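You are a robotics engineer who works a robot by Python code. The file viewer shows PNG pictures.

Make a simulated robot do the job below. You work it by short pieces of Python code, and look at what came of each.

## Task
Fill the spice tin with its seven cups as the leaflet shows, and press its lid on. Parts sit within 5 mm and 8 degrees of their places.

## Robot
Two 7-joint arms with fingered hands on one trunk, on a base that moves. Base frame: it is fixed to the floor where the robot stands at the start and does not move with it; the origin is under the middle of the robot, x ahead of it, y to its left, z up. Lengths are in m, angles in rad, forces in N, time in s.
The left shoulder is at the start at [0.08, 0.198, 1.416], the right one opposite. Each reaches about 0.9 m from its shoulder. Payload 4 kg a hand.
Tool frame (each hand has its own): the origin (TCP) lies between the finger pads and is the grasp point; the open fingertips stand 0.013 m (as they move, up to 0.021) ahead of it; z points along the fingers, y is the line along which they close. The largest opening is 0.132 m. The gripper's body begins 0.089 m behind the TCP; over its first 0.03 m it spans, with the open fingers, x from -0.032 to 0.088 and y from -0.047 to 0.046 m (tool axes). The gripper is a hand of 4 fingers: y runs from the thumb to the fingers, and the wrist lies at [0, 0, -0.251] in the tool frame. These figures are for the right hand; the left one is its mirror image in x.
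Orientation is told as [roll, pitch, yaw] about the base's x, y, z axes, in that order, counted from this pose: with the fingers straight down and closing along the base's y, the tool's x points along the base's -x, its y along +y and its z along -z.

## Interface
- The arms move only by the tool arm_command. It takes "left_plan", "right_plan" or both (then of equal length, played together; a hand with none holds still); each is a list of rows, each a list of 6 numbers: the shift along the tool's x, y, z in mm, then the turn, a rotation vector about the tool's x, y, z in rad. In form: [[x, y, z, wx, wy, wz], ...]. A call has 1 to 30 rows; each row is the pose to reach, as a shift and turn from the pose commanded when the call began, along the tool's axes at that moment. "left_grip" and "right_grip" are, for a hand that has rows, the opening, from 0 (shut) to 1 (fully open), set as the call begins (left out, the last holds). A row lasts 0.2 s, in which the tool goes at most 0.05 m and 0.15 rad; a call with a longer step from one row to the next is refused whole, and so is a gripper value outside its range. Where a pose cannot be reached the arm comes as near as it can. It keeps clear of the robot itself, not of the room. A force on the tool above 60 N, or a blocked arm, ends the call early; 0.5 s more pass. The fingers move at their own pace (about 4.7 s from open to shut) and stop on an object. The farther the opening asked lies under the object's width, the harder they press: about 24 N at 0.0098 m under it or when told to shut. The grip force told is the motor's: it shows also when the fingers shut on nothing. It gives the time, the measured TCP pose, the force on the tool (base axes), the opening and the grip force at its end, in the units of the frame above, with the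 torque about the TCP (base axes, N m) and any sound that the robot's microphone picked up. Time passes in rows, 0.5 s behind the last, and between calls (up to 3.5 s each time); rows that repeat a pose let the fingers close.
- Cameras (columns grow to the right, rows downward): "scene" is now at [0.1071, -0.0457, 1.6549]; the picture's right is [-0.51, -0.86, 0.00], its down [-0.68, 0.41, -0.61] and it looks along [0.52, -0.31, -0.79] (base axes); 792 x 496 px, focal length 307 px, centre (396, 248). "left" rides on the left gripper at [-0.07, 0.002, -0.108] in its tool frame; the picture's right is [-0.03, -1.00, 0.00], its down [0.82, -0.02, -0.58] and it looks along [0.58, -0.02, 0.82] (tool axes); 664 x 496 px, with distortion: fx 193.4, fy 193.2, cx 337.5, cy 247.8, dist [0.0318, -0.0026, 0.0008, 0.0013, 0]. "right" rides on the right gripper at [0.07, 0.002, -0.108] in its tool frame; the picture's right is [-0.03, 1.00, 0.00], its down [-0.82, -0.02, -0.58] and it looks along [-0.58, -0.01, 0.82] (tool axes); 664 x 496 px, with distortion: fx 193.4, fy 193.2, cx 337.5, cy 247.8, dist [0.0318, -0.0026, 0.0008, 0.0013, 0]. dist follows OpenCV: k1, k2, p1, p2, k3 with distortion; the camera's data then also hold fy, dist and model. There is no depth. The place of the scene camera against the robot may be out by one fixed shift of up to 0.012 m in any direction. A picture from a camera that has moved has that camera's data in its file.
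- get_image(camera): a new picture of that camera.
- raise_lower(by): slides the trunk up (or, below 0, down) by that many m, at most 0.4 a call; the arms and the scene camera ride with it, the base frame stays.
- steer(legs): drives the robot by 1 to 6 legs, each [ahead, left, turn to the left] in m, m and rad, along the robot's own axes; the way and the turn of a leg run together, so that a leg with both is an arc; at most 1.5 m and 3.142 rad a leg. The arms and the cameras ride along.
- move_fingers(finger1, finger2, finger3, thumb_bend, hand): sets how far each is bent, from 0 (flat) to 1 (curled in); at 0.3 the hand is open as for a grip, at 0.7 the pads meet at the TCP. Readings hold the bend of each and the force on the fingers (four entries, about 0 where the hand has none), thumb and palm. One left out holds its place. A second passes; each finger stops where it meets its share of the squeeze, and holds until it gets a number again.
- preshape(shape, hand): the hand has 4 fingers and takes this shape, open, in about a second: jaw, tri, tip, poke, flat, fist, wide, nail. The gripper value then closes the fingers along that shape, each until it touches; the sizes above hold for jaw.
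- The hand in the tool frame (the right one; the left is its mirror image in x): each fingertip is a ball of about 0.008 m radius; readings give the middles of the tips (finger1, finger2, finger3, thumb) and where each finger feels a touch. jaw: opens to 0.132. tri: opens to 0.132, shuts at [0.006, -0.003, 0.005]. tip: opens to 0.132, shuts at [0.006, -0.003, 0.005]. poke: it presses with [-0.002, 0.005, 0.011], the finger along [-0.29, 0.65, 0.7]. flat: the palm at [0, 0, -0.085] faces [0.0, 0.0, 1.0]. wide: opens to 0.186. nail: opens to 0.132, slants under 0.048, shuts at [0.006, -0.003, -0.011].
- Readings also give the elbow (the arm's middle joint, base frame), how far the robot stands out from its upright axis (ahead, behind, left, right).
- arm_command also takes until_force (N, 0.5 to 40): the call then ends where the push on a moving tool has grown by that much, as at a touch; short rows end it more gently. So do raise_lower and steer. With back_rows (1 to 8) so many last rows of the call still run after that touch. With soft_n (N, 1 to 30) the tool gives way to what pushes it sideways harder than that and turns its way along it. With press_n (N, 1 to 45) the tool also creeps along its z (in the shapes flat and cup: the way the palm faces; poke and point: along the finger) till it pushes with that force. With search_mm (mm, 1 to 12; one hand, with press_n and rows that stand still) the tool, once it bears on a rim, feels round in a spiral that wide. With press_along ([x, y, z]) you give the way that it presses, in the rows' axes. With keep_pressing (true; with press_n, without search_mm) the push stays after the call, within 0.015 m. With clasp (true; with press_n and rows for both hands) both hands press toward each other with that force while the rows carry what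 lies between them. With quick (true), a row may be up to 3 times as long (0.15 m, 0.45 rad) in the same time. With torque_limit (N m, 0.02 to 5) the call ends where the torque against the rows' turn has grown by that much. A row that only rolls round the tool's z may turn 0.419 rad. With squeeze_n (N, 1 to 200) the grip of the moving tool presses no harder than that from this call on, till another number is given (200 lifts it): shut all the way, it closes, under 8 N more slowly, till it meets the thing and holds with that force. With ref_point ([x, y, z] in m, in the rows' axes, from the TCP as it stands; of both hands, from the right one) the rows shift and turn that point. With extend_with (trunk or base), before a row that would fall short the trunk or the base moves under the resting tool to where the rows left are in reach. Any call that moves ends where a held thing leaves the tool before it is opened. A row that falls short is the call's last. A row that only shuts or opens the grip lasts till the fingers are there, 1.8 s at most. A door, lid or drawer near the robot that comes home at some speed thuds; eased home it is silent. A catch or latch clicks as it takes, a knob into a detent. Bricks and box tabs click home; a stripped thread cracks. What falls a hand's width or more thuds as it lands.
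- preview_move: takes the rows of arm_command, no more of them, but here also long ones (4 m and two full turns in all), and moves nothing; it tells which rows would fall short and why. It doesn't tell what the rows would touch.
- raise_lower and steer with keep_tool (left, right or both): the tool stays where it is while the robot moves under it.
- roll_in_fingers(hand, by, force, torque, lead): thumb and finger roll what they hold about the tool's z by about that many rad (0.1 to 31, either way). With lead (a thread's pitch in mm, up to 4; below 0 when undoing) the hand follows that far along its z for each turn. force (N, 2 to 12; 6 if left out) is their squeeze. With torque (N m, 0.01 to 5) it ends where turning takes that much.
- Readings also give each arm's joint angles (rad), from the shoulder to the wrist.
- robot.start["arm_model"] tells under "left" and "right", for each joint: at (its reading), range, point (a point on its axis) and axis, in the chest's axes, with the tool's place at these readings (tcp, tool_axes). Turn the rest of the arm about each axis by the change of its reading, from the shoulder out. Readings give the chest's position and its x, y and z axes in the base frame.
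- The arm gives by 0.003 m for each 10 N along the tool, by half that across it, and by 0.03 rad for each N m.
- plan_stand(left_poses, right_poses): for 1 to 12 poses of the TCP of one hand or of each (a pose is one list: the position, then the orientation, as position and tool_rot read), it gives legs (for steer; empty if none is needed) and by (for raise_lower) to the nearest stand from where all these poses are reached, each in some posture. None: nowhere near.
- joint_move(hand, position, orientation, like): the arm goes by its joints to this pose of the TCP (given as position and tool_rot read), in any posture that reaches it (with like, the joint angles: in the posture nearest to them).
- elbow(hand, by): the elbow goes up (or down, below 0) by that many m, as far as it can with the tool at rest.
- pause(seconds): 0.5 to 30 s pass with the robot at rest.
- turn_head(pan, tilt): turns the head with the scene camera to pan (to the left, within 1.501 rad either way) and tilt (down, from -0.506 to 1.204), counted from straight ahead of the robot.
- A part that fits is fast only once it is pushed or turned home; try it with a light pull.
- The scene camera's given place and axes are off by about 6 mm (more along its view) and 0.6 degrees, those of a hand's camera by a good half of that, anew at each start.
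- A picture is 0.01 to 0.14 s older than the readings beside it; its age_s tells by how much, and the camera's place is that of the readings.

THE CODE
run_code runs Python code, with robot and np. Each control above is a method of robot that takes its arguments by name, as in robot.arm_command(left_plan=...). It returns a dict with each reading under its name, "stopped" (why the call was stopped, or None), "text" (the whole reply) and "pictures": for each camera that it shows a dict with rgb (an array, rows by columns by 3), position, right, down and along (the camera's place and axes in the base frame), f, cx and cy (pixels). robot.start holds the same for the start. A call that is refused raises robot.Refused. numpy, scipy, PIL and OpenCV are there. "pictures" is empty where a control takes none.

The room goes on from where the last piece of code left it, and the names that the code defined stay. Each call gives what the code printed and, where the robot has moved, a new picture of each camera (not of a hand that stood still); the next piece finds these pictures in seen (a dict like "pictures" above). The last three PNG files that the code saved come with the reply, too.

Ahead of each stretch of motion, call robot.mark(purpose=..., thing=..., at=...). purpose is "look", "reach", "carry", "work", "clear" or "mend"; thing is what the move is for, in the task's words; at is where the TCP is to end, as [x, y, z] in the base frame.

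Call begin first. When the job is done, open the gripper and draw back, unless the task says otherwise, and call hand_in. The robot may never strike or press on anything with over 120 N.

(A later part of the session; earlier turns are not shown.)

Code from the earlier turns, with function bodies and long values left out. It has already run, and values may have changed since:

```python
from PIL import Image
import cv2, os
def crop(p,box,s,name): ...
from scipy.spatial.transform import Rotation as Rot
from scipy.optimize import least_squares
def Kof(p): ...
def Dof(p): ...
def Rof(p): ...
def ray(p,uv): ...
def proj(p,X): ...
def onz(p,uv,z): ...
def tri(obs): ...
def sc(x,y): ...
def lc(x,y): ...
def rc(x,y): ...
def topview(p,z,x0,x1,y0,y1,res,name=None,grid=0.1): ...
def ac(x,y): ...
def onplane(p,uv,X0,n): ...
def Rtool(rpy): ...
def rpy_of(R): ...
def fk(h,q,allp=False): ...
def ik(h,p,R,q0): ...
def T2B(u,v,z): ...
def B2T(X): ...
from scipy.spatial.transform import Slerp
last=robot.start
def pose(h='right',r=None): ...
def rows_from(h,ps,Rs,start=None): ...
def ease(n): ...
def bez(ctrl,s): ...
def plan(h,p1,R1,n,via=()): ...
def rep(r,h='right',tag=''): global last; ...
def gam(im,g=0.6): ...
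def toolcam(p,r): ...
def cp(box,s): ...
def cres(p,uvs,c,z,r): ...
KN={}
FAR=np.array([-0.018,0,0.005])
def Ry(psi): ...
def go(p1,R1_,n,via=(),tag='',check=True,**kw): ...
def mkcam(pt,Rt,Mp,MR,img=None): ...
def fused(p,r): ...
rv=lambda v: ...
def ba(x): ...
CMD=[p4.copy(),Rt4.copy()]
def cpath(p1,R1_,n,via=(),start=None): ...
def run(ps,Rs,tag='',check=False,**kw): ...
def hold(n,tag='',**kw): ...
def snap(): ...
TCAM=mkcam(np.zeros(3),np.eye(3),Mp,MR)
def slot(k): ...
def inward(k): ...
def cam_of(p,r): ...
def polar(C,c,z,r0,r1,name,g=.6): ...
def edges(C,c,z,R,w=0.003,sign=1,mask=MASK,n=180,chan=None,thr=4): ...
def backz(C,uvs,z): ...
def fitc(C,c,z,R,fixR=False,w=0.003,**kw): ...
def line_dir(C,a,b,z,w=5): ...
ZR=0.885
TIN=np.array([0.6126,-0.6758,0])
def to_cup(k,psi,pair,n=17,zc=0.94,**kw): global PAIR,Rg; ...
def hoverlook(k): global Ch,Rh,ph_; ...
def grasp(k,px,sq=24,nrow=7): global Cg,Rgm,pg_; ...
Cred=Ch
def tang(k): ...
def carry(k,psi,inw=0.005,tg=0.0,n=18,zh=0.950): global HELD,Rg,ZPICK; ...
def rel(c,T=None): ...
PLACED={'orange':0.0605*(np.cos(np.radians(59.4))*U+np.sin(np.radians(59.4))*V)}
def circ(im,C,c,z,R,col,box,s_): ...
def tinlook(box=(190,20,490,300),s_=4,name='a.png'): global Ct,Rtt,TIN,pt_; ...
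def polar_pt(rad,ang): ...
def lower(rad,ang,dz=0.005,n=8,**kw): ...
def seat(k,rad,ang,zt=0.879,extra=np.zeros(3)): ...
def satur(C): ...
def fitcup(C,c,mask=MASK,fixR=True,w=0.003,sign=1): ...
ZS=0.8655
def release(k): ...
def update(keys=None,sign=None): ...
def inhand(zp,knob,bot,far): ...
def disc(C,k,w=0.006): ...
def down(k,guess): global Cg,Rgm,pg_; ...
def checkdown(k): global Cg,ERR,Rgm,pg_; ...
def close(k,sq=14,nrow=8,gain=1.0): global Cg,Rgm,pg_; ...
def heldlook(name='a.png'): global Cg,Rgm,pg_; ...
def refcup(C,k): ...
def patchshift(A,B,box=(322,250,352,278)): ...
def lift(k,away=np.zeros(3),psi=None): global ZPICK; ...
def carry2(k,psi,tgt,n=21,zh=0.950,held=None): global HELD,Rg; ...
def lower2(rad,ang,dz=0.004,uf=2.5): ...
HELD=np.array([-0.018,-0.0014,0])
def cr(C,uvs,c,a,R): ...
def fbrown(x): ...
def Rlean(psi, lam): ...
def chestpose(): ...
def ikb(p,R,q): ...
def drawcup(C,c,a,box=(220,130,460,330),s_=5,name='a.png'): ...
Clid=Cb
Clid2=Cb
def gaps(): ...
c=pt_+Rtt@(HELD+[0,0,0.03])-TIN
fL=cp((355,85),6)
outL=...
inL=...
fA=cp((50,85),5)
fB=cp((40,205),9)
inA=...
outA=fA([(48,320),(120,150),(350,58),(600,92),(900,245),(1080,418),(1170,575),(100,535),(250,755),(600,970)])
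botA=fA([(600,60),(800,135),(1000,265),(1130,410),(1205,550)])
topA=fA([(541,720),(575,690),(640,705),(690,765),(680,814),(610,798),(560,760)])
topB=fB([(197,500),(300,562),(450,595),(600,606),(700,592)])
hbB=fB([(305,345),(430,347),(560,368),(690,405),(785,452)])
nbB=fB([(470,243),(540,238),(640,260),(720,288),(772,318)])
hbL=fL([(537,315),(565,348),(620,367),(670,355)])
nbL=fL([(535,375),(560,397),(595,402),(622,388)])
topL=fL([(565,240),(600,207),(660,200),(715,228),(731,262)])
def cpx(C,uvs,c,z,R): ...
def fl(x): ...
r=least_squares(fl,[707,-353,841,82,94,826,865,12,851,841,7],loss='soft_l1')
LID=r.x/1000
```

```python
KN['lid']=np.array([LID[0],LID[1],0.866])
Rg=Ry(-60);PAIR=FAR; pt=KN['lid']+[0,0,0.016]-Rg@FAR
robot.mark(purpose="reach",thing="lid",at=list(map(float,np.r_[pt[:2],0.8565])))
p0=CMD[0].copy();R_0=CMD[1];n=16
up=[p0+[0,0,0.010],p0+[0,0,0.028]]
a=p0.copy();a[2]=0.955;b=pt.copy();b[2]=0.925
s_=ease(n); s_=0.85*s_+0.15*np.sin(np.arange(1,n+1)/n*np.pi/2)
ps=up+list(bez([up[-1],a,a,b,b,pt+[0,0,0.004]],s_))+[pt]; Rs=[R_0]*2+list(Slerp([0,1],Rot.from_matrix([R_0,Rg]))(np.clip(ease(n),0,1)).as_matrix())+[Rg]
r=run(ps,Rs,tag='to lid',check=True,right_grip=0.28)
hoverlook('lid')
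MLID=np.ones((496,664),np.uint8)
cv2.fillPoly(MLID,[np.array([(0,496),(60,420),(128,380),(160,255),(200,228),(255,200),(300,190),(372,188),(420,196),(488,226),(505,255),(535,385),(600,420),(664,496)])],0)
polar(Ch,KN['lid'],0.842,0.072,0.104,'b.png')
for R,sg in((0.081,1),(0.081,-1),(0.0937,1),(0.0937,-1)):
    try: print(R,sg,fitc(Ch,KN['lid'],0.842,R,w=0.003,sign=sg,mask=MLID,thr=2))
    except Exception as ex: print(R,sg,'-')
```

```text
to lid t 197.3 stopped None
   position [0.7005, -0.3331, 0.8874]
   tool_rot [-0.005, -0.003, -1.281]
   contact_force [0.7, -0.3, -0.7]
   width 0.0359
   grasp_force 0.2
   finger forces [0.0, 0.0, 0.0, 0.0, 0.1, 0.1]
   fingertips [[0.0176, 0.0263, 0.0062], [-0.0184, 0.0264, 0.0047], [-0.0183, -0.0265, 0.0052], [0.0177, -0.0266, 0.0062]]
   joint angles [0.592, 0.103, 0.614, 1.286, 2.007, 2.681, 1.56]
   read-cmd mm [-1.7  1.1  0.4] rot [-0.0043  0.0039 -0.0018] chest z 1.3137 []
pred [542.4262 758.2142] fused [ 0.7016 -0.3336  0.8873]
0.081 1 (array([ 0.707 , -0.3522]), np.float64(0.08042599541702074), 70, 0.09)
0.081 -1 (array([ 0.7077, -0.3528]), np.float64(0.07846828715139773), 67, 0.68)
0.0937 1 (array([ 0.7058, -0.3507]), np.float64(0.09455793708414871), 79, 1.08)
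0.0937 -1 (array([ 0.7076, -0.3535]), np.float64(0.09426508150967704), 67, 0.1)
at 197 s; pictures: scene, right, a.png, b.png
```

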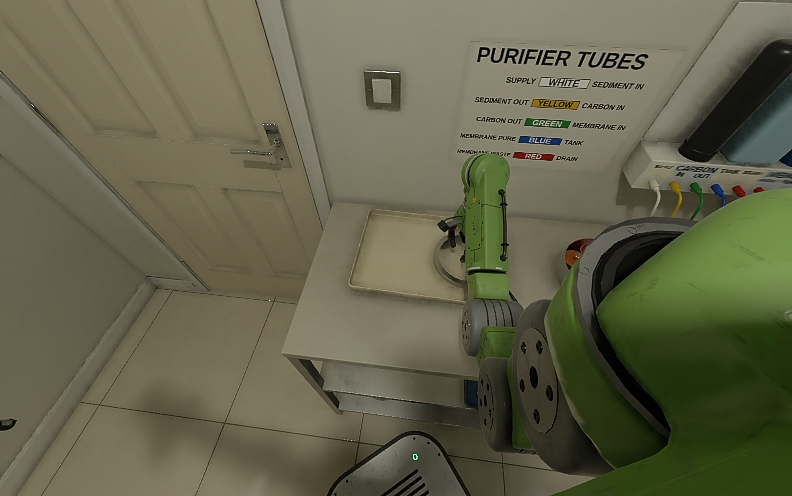

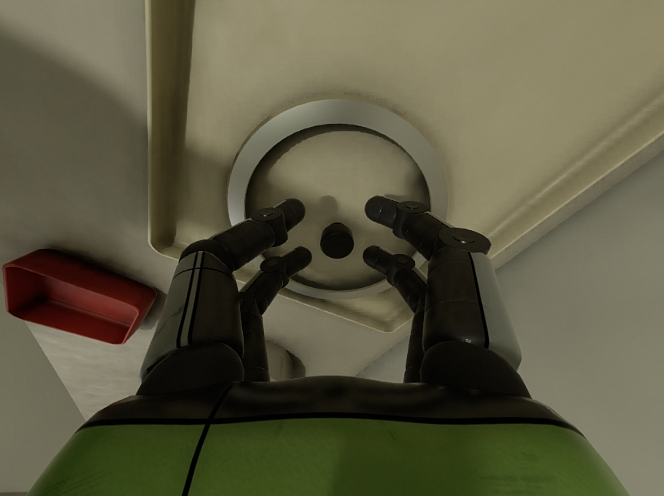

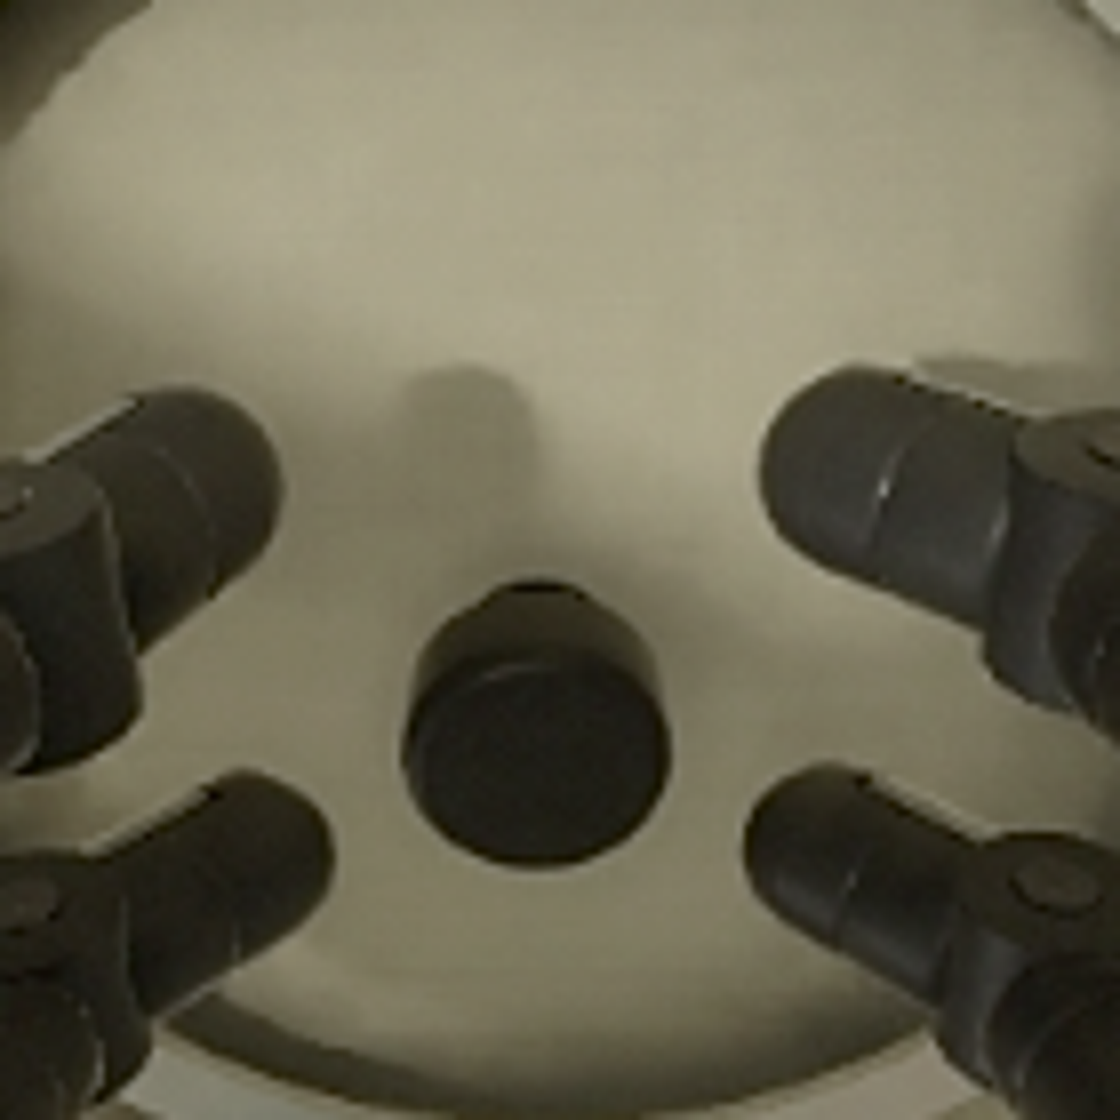

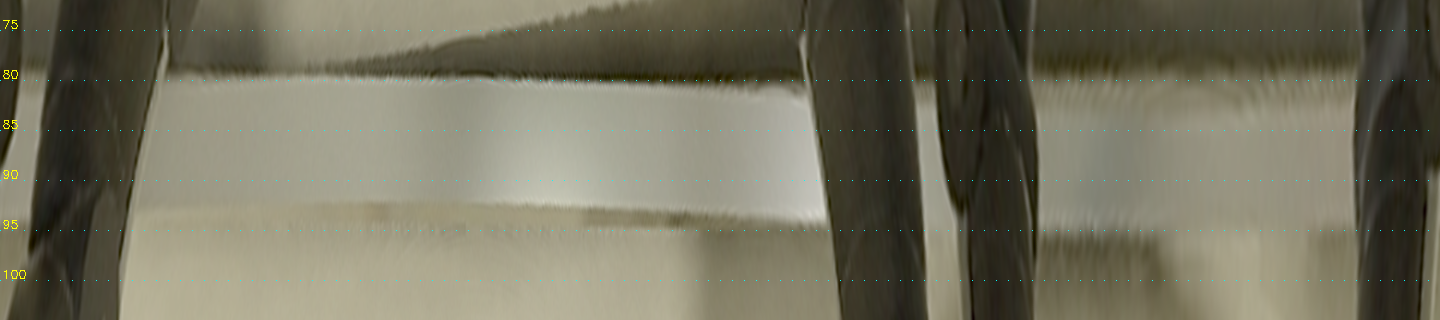

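```python
KN['lid']=np.array([0.7074,-0.3529,0.866]); ZG=0.8567
tgt=KN['lid']-Rg@(FAR+[0,-0.0002,0]); tgt[2]=ZG
pc=CMD[0]+tgt-ph_
r=run(*cpath(pc,Rg,6,via=[pc+[0,0,0.024]]),tag='down',until_force=4)
Cg,pg_,Rgm=cam_of(snap(),r); print(pg_,tgt-pg_,r.get('right_touch'))
for R,sg in((0.081,1),(0.0941,-1)): print(R,sg,fitc(Cg,KN['lid'],0.842,R,w=0.003,sign=sg,mask=MLID,thr=2))
polar(Cg,KN['lid'],0.842,0.072,0.104,'b.png')
def drawlid(C,c,R=np.eye(3),box=(190,70,490,330),s_=4,name='a.png',extra=()):
    im=np.array(Image.fromarray(gam(C['rgb'],.6)).crop(box).resize(((box[2]-box[0])*s_,(box[3]-box[1])*s_),Image.BICUBIC)); t=np.linspace(0,2*np.pi,90)
    for h,rr in((0,0.0812),(0,0.0941),(0.024,0.013)):
        for q in (proj(C,c+np.c_[rr*np.cos(t),rr*np.sin(t),np.full(90,h)]@R.T)-box[:2]+.5)*s_-.5: cv2.circle(im,(int(round(q[0])),int(round(q[1]))),1,(255,0,255),-1)
    for cc,z,rr in extra: circ(im,C,cc,z,rr,(0,255,255),np.array(box),s_)
    Image.fromarray(im).save(name)
drawlid(Cg,np.r_[KN['lid'][:2],0.842])
```

```text
down t 199.7 stopped None
   position [0.7015, -0.3364, 0.8564]
   tool_rot [-0.003, -0.003, -1.281]
   contact_force [0.8, 0.1, 0.4]
   width 0.0359
   grasp_force 0.1
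   finger forces [0.6, 0.1, 0.0, 0.0, 0.0, 0.1]
   fingertips [[0.0176, 0.0263, 0.0062], [-0.0184, 0.0264, 0.0047], [-0.0183, -0.0265, 0.0052], [0.0177, -0.0266, 0.0062]]
   joint angles [0.599, 0.147, 0.471, 1.323, 2.135, 2.527, 1.682]
   read-cmd mm [-1.5 -0.1 -0. ] rot [-0.0037  0.002  -0.0018] chest z 1.3137 []
[ 0.7024 -0.3373  0.8566] [0.0001 0.0017 0.0001] [[0.0191, 0.0259, 0.0152], None, None, None]
0.081 1 (array([ 0.7064, -0.3525]), np.float64(0.0800082516643187), 68, 0.01)
0.0941 -1 (array([ 0.7068, -0.3536]), np.float64(0.09357595400648322), 61, 0.01)
at 200 s; pictures: scene, right, b.png, a.png
```

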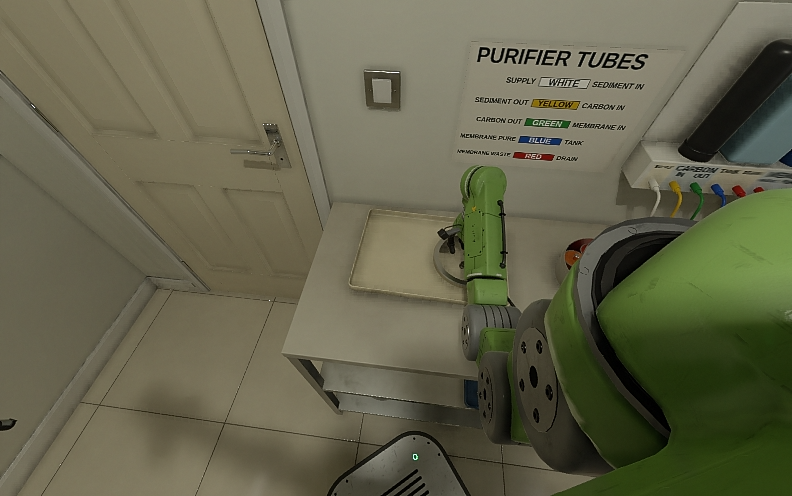

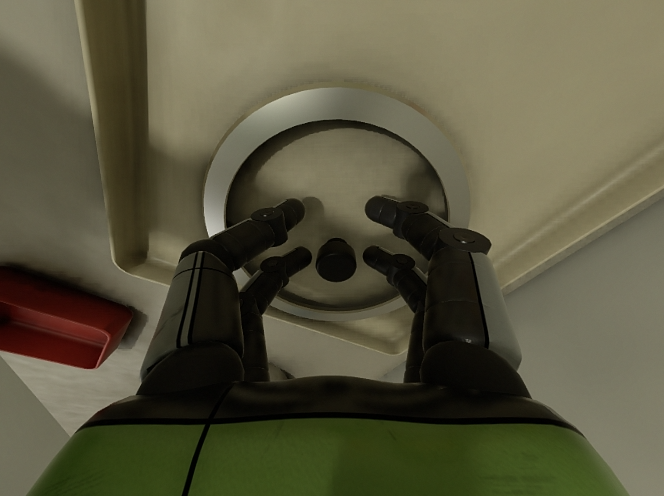

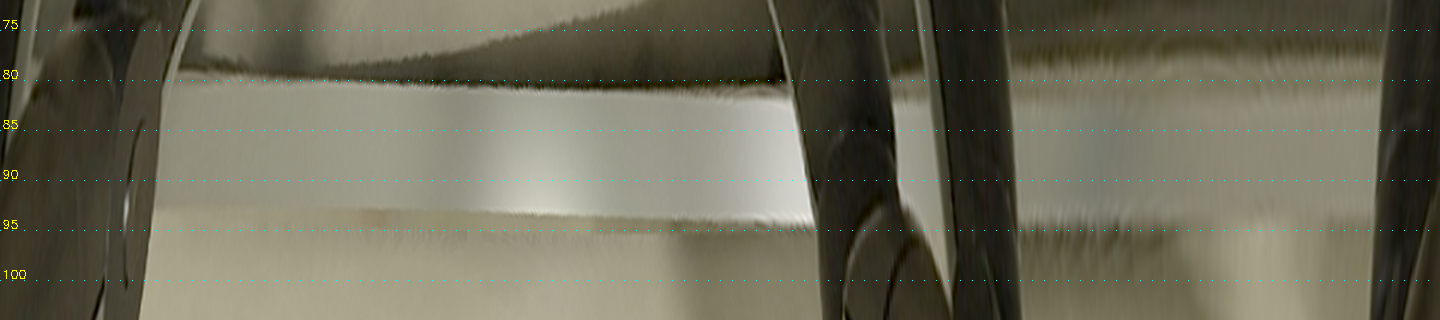

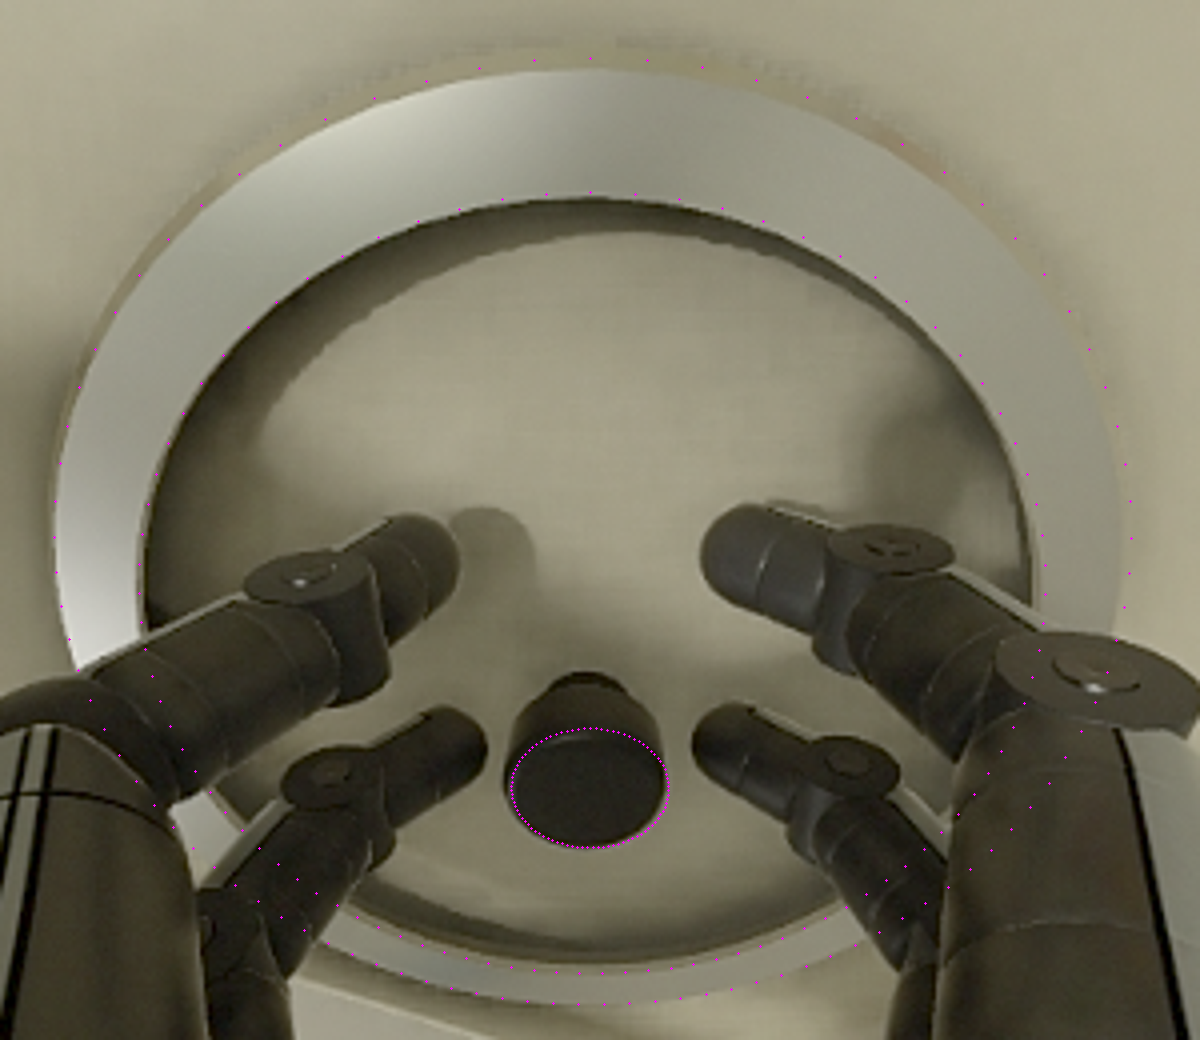

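```python
KN['lid']=np.array([0.7067,-0.3535,0.866])
r=run([CMD[0]+Rgm@[0.0007,-0.0003,-0.0008]]*8,[Rg]*8,tag='close',right_grip=0.0,squeeze_n=14)
Cg,pg_,Rgm=cam_of(snap(),r); print(pg_,r.get('right_touch'))
o=fitc(Cg,KN['lid'],0.842,0.0936,w=0.003,sign=-1,mask=MLID,thr=2); print(o)
print('knob minus pinch',(Rgm.T@(np.r_[o[0],0.8515]-pg_)-FAR)*1000)
drawlid(Cg,np.r_[o[0],0.842]); Cl0=Cg; pl0=pg_.copy(); Rl0=Rgm.copy(); cl0=np.r_[o[0],0.842]
```

```text
close t 201.8 stopped None
   position [0.7021, -0.3355, 0.8555]
   tool_rot [-0.005, -0.003, -1.281]
   contact_force [-0.2, 0.5, -0.4]
   width 0.0071
   grasp_force 2.9
   finger forces [0.0, 4.3, 4.7, 0.0, 0.0, 0.0]
   fingertips [[0.018, 0.0083, 0.0049], [-0.018, 0.0191, 0.0051], [-0.018, -0.0201, 0.0047], [0.018, -0.0072, 0.0058]]
   joint angles [0.597, 0.147, 0.471, 1.323, 2.135, 2.525, 1.684]
   read-cmd mm [-0.4  0.2 -1.7] rot [-0.0043  0.0039 -0.0018] chest z 1.3137 []
[ 0.7025 -0.3355  0.8553] [None, [-0.0185, 0.0143, 0.0043], [-0.019, -0.0144, 0.0054], None]
(array([ 0.7069, -0.352 ]), np.float64(0.09283460085945762), 59, 0.01)
knob minus pinch [ 0.8957 -0.5271 -1.1513]
at 202 s; pictures: scene, right, a.png
```

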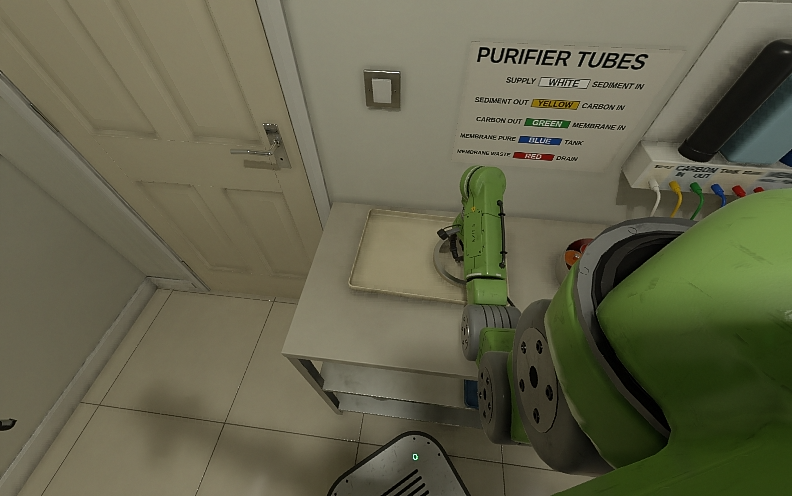

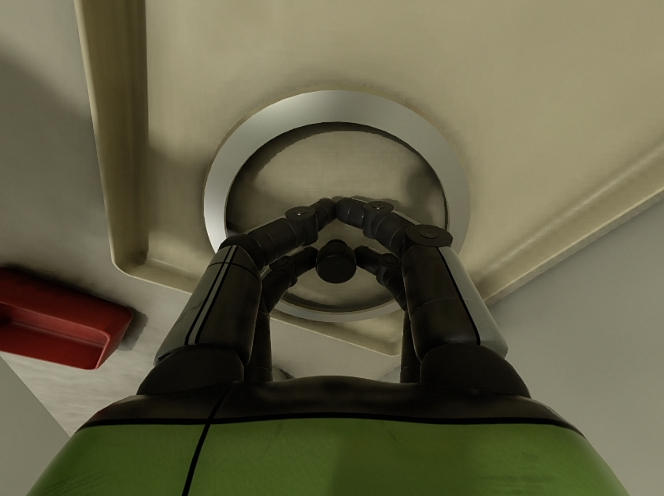

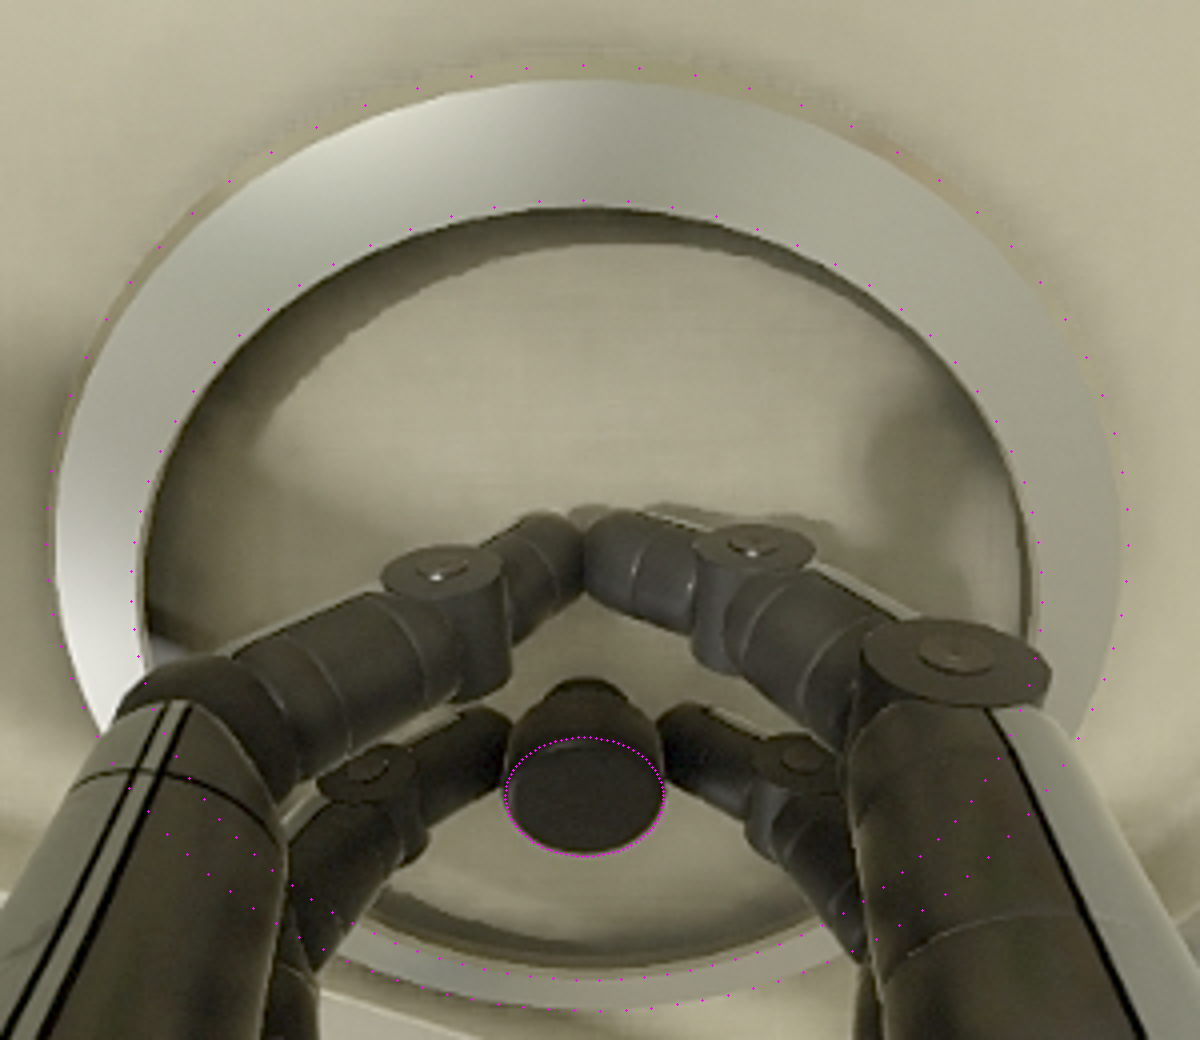

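```python
import inspect
pA=snap(); CA,pA_,RA_=cam_of(pA,last)
print(fitc(CA,cl0,0.842,0.0936,sign=-1,mask=MLID,thr=2), pA_)
tgt=np.r_[TIN[:2],0]+ (CMD[0]-cl0); 
robot.mark(purpose="carry",thing="lid",at=[float(tgt[0]),float(tgt[1]),0.915])
ps,Rs=cpath(CMD[0]+[0,0,0.03],CMD[1],7)
r=run(ps,Rs,'lift lid')
pB=snap(); CB,pB_,RB_=cam_of(pB,last)
clB=cl0+(pB_-pA_)
print(clB,fitc(CB,clB,clB[2],0.0936,sign=-1,mask=MLID,thr=2))
drawlid(CA,cl0,name='a.png'); drawlid(CB,clB,name='b.png')
```

```text
(array([ 0.707 , -0.3521]), np.float64(0.09290656284232902), 59, 0.01) [ 0.7026 -0.3355  0.8553]
lift lid t 205.7 stopped None
   position [0.7021, -0.3358, 0.8859]
   tool_rot [-0.003, -0.003, -1.281]
   contact_force [-0.5, 0.6, -1.4]
   width 0.0072
   grasp_force 2.5
   finger forces [0.0, 3.7, 4.1, 0.0, 0.0, 0.0]
   fingertips [[0.018, 0.0083, 0.0049], [-0.018, 0.0191, 0.0051], [-0.018, -0.0201, 0.0047], [0.0186, -0.006, 0.0037]]
   joint angles [0.597, 0.11, 0.602, 1.292, 2.009, 2.679, 1.557]
   read-cmd mm [-0.4 -0.1 -1.3] rot [-0.0037  0.002  -0.0018] chest z 1.3137 []
[ 0.7065 -0.3524  0.8729] (array([ 0.7065, -0.3524]), np.float64(0.09279551319304065), 65, 0.0)
at 206 s; pictures: scene, right, a.png, b.png
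```

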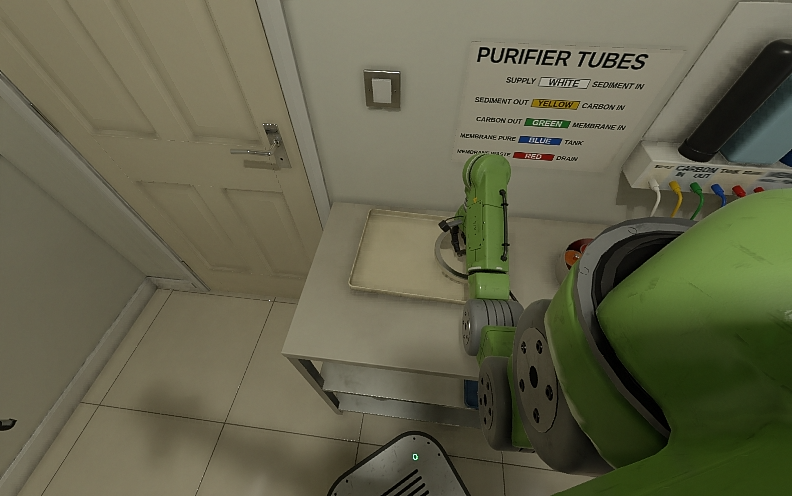

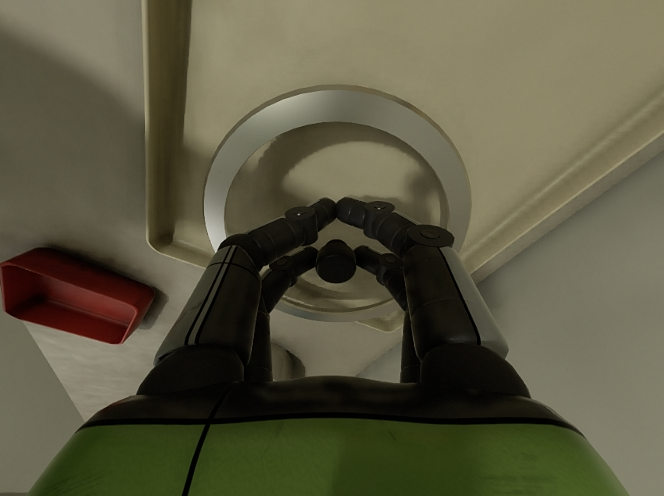

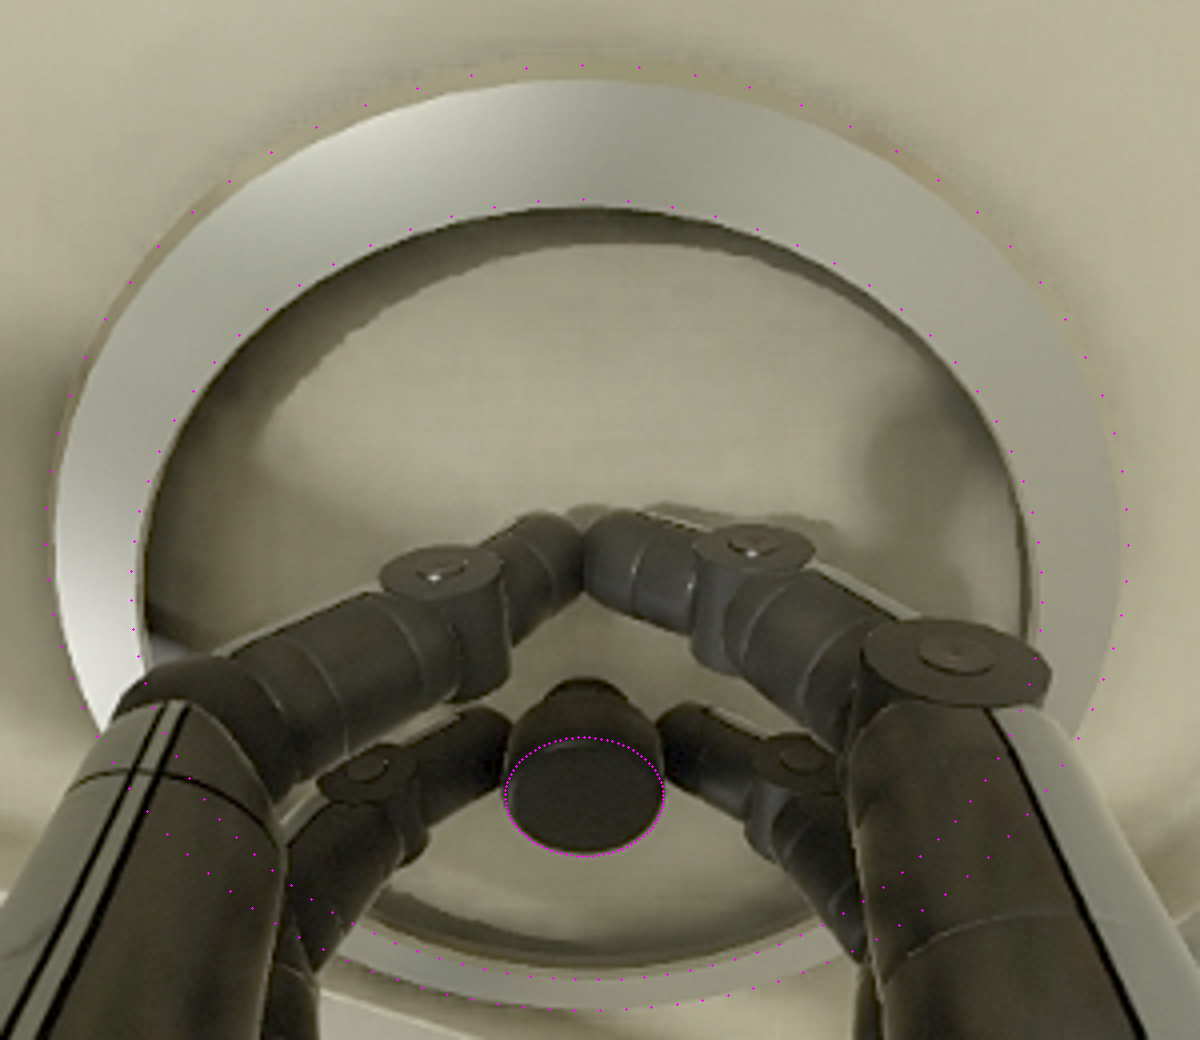

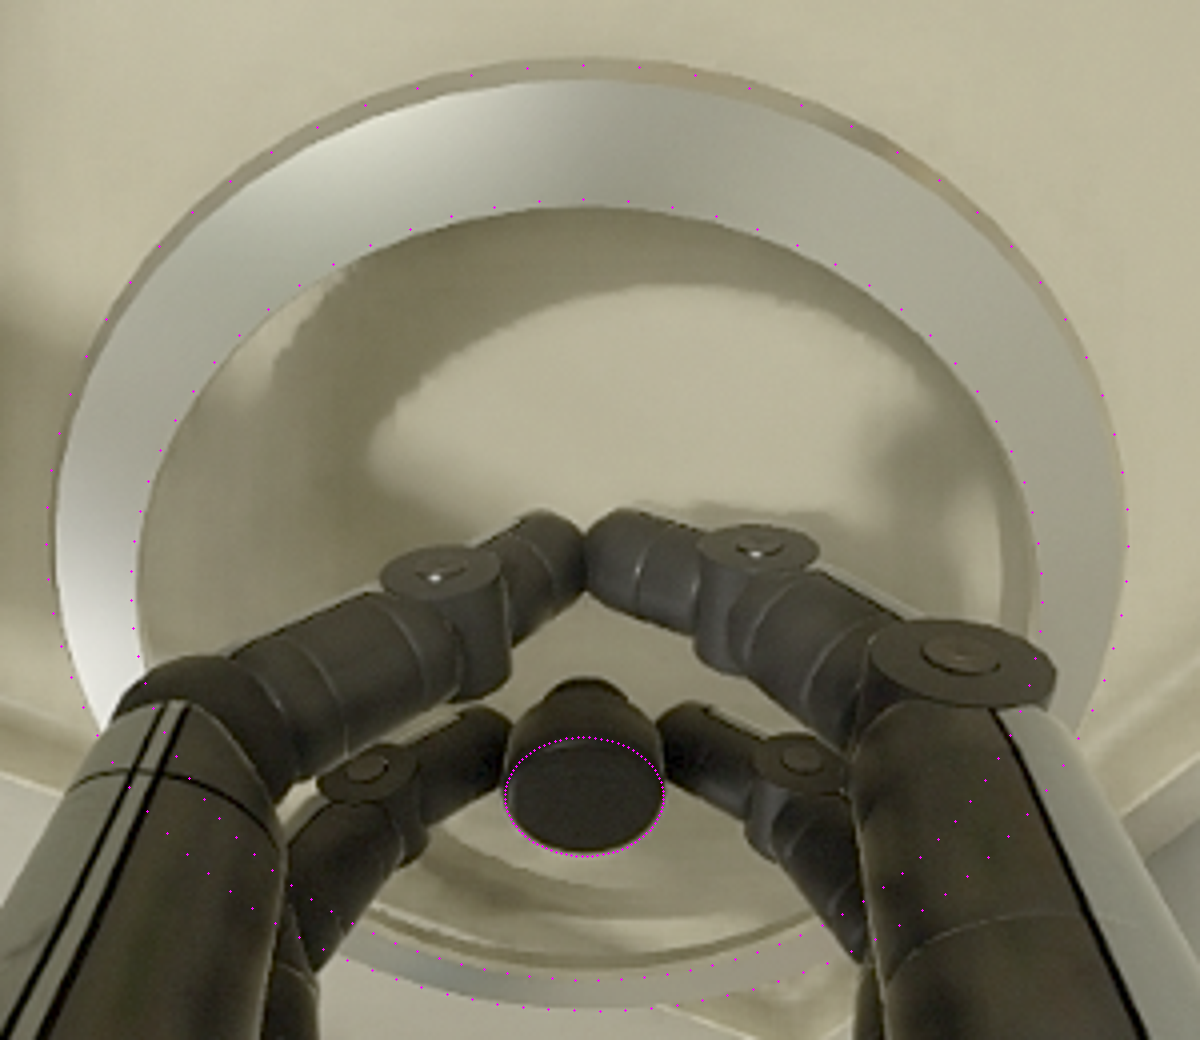

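```python
for uv in [(40,250),(152,290),(122,342),(2,310),(0,265),(290,365)]:
    print(uv, onz(CB,uv,0.82), onz(CB,uv,0.86))
crop(gam(pB['rgb'],.6),(0,200,400,450),3,'a.png')
print(TCAM)
```

```text
(40, 250) [ 0.4149 -0.4733  0.82  ] [ 0.4777 -0.426   0.86  ]
(152, 290) [ 0.508  -0.5128  0.82  ] [ 0.5492 -0.4564  0.86  ]
(122, 342) [ 0.4337 -0.6561  0.82  ] [ 0.4921 -0.5665  0.86  ]
(2, 310) [ 0.3156 -0.6018  0.82  ] [ 0.4014 -0.5248  0.86  ]
(0, 265) [ 0.3638 -0.5084  0.82  ] [ 0.4384 -0.453   0.86  ]
(290, 365) [ 0.7017 -0.672   0.82  ] [ 0.698  -0.5787  0.86  ]
{'f': 193.4, 'fy': 193.2, 'cx': 337.5, 'cy': 247.8, 'dist': array([ 0.0318, -0.0026,  0.0008,  0.0013,  0.    ]), 'position': array([ 0.0681,  0.0027, -0.1065]), 'right': array([-0.0246,  0.9997, -0.0005]), 'down': array([-0.8168, -0.0203, -0.5766]), 'along': array([-0.5764, -0.0138,  0.817 ]), 'rgb': None}
at 206 s; pictures: a.png
```

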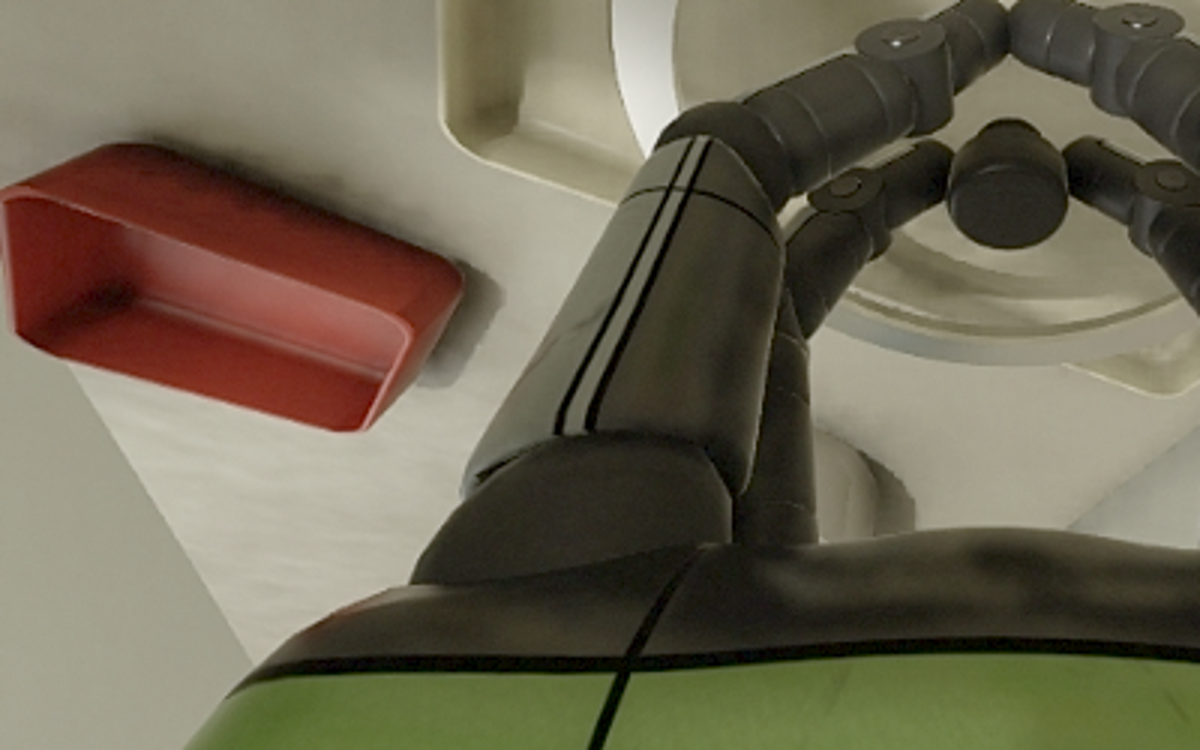

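```python
LT=RB_.T@(np.r_[0.7065,-0.3524,clB[2]]-pB_); print('lid in tool',LT)
Rg=CMD[1]
goal=np.r_[TIN[:2],0]-Rg@LT; goal[2]=0.937
p0=CMD[0].copy()
ps,Rs=cpath(goal,Rg,20,via=[p0+[0,-0.005,0.075],np.r_[goal[:2]+0.25*(p0[:2]-goal[:2]),0.965]])
for p in ps:
    c=p+Rg@LT; print(p.round(3),'gap xy',round(np.linalg.norm(c[:2]-TIN[:2])-0.187,3),'bottom',round(c[2]-0.016,3))
r=run(ps,Rs,'lid over tin',check=True)
pC=snap(); CC,pC_,RC_=cam_of(pC,last)
clC=pC_+RC_@LT
print(clC,fitc(CC,clC,clC[2],0.0929,w=0.002,sign=-1,mask=MLID,thr=2))
drawlid(CC,clC,name='a.png',extra=[(TIN,ZR,0.09)]+[(TIN+d,ZS,0.0272) for d in PLACED.values()])
```

```text
lid in tool [-0.0171 -0.0005  0.0133]
[ 0.702 -0.337  0.893] gap xy 0.15 bottom 0.864
[ 0.701 -0.34   0.902] gap xy 0.146 bottom 0.873
[ 0.699 -0.348  0.912] gap xy 0.138 bottom 0.883
[ 0.696 -0.36   0.922] gap xy 0.126 bottom 0.892
[ 0.691 -0.375  0.93 ] gap xy 0.11 bottom 0.901
[ 0.686 -0.394  0.937] gap xy 0.09 bottom 0.908
[ 0.68  -0.415  0.943] gap xy 0.068 bottom 0.913
[ 0.673 -0.438  0.947] gap xy 0.044 bottom 0.918
[ 0.666 -0.462  0.95 ] gap xy 0.019 bottom 0.921
[ 0.659 -0.487  0.952] gap xy -0.007 bottom 0.923
[ 0.651 -0.512  0.953] gap xy -0.033 bottom 0.924
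[ 0.644 -0.536  0.953] gap xy -0.058 bottom 0.924
[ 0.637 -0.559  0.953] gap xy -0.082 bottom 0.923
[ 0.631 -0.581  0.951] gap xy -0.105 bottom 0.922
[ 0.625 -0.601  0.949] gap xy -0.126 bottom 0.92
[ 0.62  -0.619  0.947] gap xy -0.144 bottom 0.917
[ 0.615 -0.633  0.944] gap xy -0.159 bottom 0.915
[ 0.612 -0.645  0.941] gap xy -0.172 bottom 0.912
[ 0.609 -0.654  0.939] gap xy -0.181 bottom 0.909
[ 0.607 -0.66   0.937] gap xy -0.187 bottom 0.908
lid over tin t 212.2 stopped None
   position [0.6091, -0.6621, 0.9358]
   tool_rot [-0.003, 0.002, -1.282]
   contact_force [0.1, 0.2, -2.2]
   width 0.0072
   grasp_force 3.4
   finger forces [0.0, 3.4, 3.9, 0.0, 0.0, 0.1]
   fingertips [[0.018, 0.0083, 0.0049], [-0.018, 0.0191, 0.0051], [-0.018, -0.0201, 0.0047], [0.0186, -0.006, 0.0037]]
   joint angles [1.285, 0.415, 0.635, 0.902, 2.11, 2.555, 0.972]
   read-cmd mm [ 1.7 -2.2 -1.2] rot [ 0.0011  0.0034 -0.0028] chest z 1.3134 []
[ 0.6126 -0.678   0.9231] (array([ 0.6127, -0.6781]), np.float64(0.09292473490058725), 51, 0.01)
at 212 s; pictures: scene, right, a.png
```

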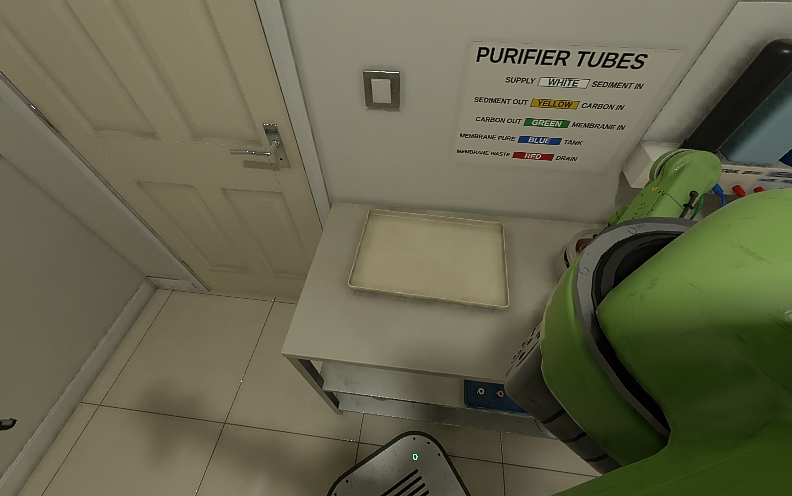

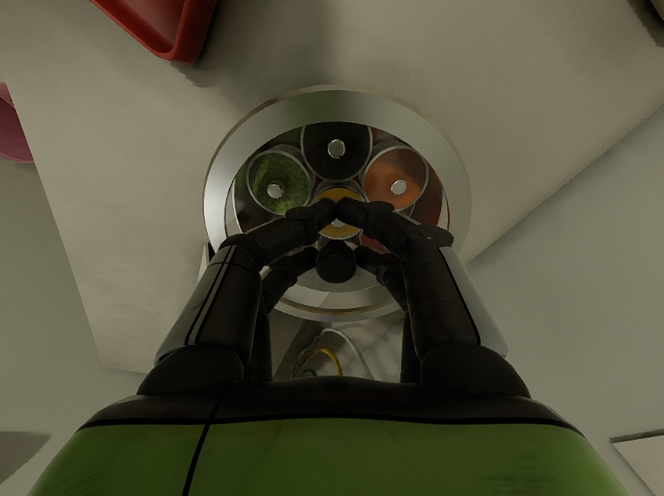

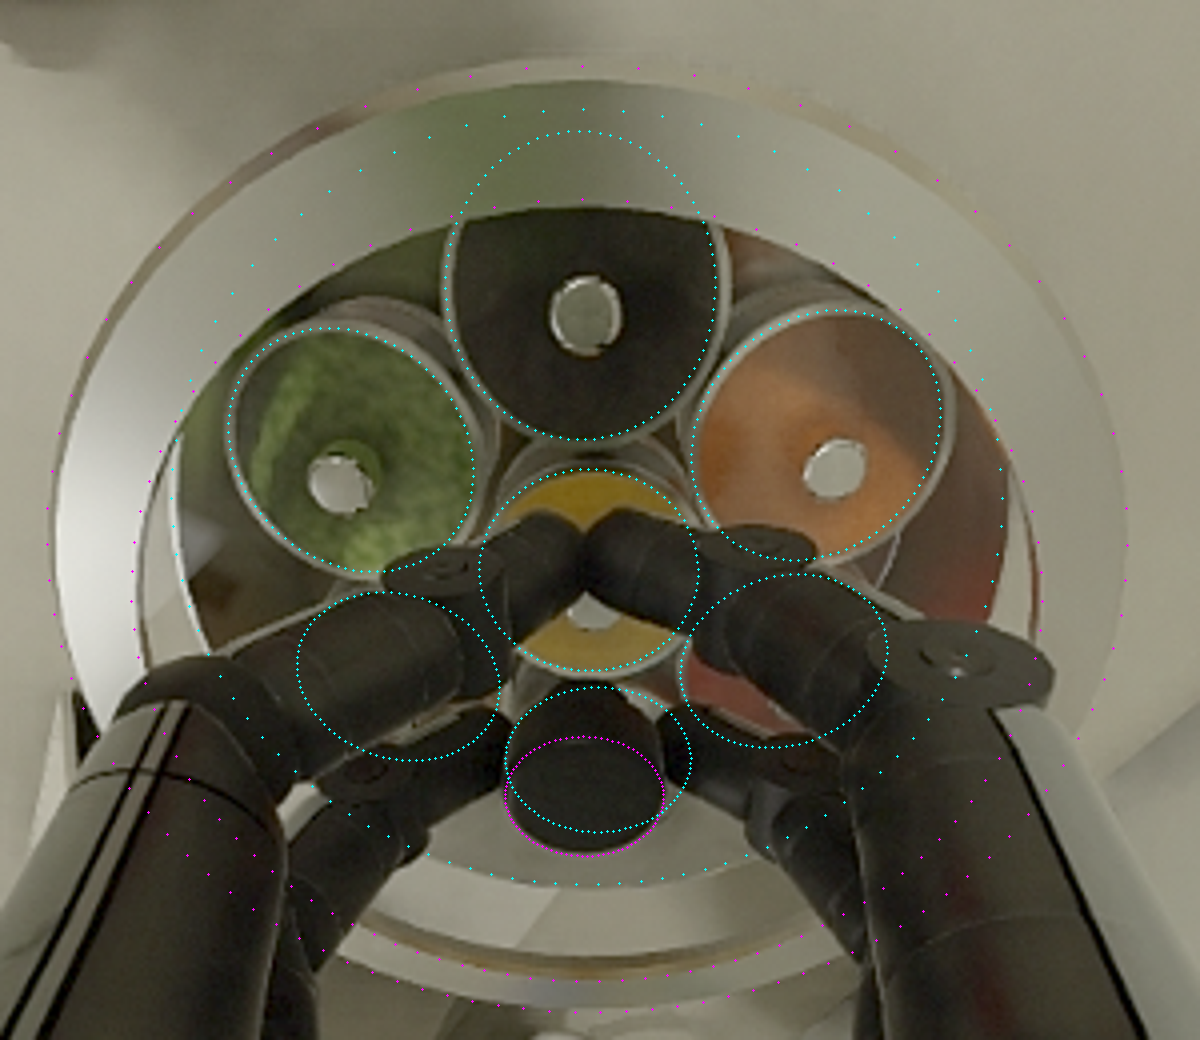

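```python
def winmask(C,c):
    t=np.linspace(0,2*np.pi,180); m=np.zeros((496,664),np.uint8)
    uv=proj(C,c+np.c_[0.078*np.cos(t),0.078*np.sin(t),np.full(180,-0.003)])
    cv2.fillPoly(m,[np.round(uv).astype(np.int32)],1)
    f=np.array([[95,760],[115,690],[170,650],[240,645],[375,585],[385,550],[480,535],[530,503],[585,510],[630,498],[715,520],[820,530],[830,570],[930,615],[1060,650],[1060,720],[1200,1040],[830,1040],[830,900],[745,850],[680,775],[665,830],[585,865],[500,830],[490,790],[430,850],[330,950],[300,1040],[0,1040]])/4+[190,70]
    cv2.fillPoly(m,[np.round(f).astype(np.int32)],0)
    return m>0
def tin_through(C,c,verbose=True):
    WM=winmask(C,c); E=[]
    g=C['rgb'].astype(float).mean(2)
    for k in ('green','orange','black'):
        try:
            kw=dict(chan=C['rgb'][:,:,2].astype(float),sign=1,thr=3,mask=WM,n=90)
            o=fitc(C,TIN+PLACED[k],ZS,0.027,w=0.0025,**kw)
            if verbose: print(k,o,'-> tin',o[0]-PLACED[k][:2])
            E.append(o[0]-PLACED[k][:2])
        except Exception as ex: print(k,ex)
    try:
        o=fitc(C,TIN,ZR,0.09,w=0.003,mask=WM,n=360,thr=3); print('rim',o)
        o=fitc(C,TIN,ZR,0.09,w=0.003,mask=WM,n=360,thr=3,fixR=True); print('rim fixR',o)
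    except Exception as ex: print('rim',ex)
    return np.mean(E,0)
tc=tin_through(CC,clC); print(tc,clC)
polar(CC,clC,clC[2],0.07,0.10,'a.png')
polar(CC,TIN,ZR,0.08,0.10,'b.png')
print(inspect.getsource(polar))
```

```text
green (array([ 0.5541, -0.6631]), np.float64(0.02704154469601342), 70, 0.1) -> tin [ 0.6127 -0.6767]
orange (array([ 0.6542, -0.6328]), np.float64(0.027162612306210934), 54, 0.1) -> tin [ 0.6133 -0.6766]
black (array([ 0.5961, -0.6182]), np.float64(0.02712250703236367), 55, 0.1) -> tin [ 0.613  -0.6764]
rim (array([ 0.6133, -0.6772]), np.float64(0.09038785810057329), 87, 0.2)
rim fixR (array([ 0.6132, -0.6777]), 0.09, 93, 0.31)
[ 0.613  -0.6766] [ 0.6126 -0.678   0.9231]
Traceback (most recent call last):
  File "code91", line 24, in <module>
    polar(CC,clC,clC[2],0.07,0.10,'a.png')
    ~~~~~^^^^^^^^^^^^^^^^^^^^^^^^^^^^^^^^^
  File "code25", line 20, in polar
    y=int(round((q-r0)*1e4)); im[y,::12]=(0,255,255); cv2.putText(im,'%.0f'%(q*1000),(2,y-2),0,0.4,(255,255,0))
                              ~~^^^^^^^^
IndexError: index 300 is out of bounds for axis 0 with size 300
at 212 s; pictures: none, as the robot has not moved
```

```python
def unroll(C,c,z,r0,r1,name,Rm=np.eye(3)):
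    rr=np.arange(r0,r1,0.00005); aa=np.radians(np.arange(0,360,0.25))
    X=np.r_[c[:2],z]+np.stack([rr[:,None]*np.cos(aa),rr[:,None]*np.sin(aa),0*rr[:,None]*aa],-1).reshape(-1,3)@Rm.T
    uv=proj(C,X).reshape(len(rr),len(aa),2).astype(np.float32)
    im=cv2.remap(gam(C['rgb'],.6),uv[...,0],uv[...,1],cv2.INTER_CUBIC)
    for q in np.arange(np.ceil(r0*200)/200,r1-1e-4,0.005):
        y=min(int(round((q-r0)/0.00005)),len(rr)-1); im[y,::8]=(0,255,255); cv2.putText(im,'%.0f'%(q*1000),(2,y+12),0,0.4,(255,255,0))
    for a in range(0,360,30): cv2.putText(im,str(a),(a*4,len(rr)-4),0,0.4,(255,255,0))
    Image.fromarray(im).save(name)
unroll(CC,clC,clC[2],0.07,0.10,'a.png')
unroll(CC,np.r_[tc,0],ZR,0.08,0.10,'b.png')
unroll(CB,clB,clB[2],0.07,0.10,'c.png')
```

```text
at 212 s; pictures: a.png, b.png, c.png
```

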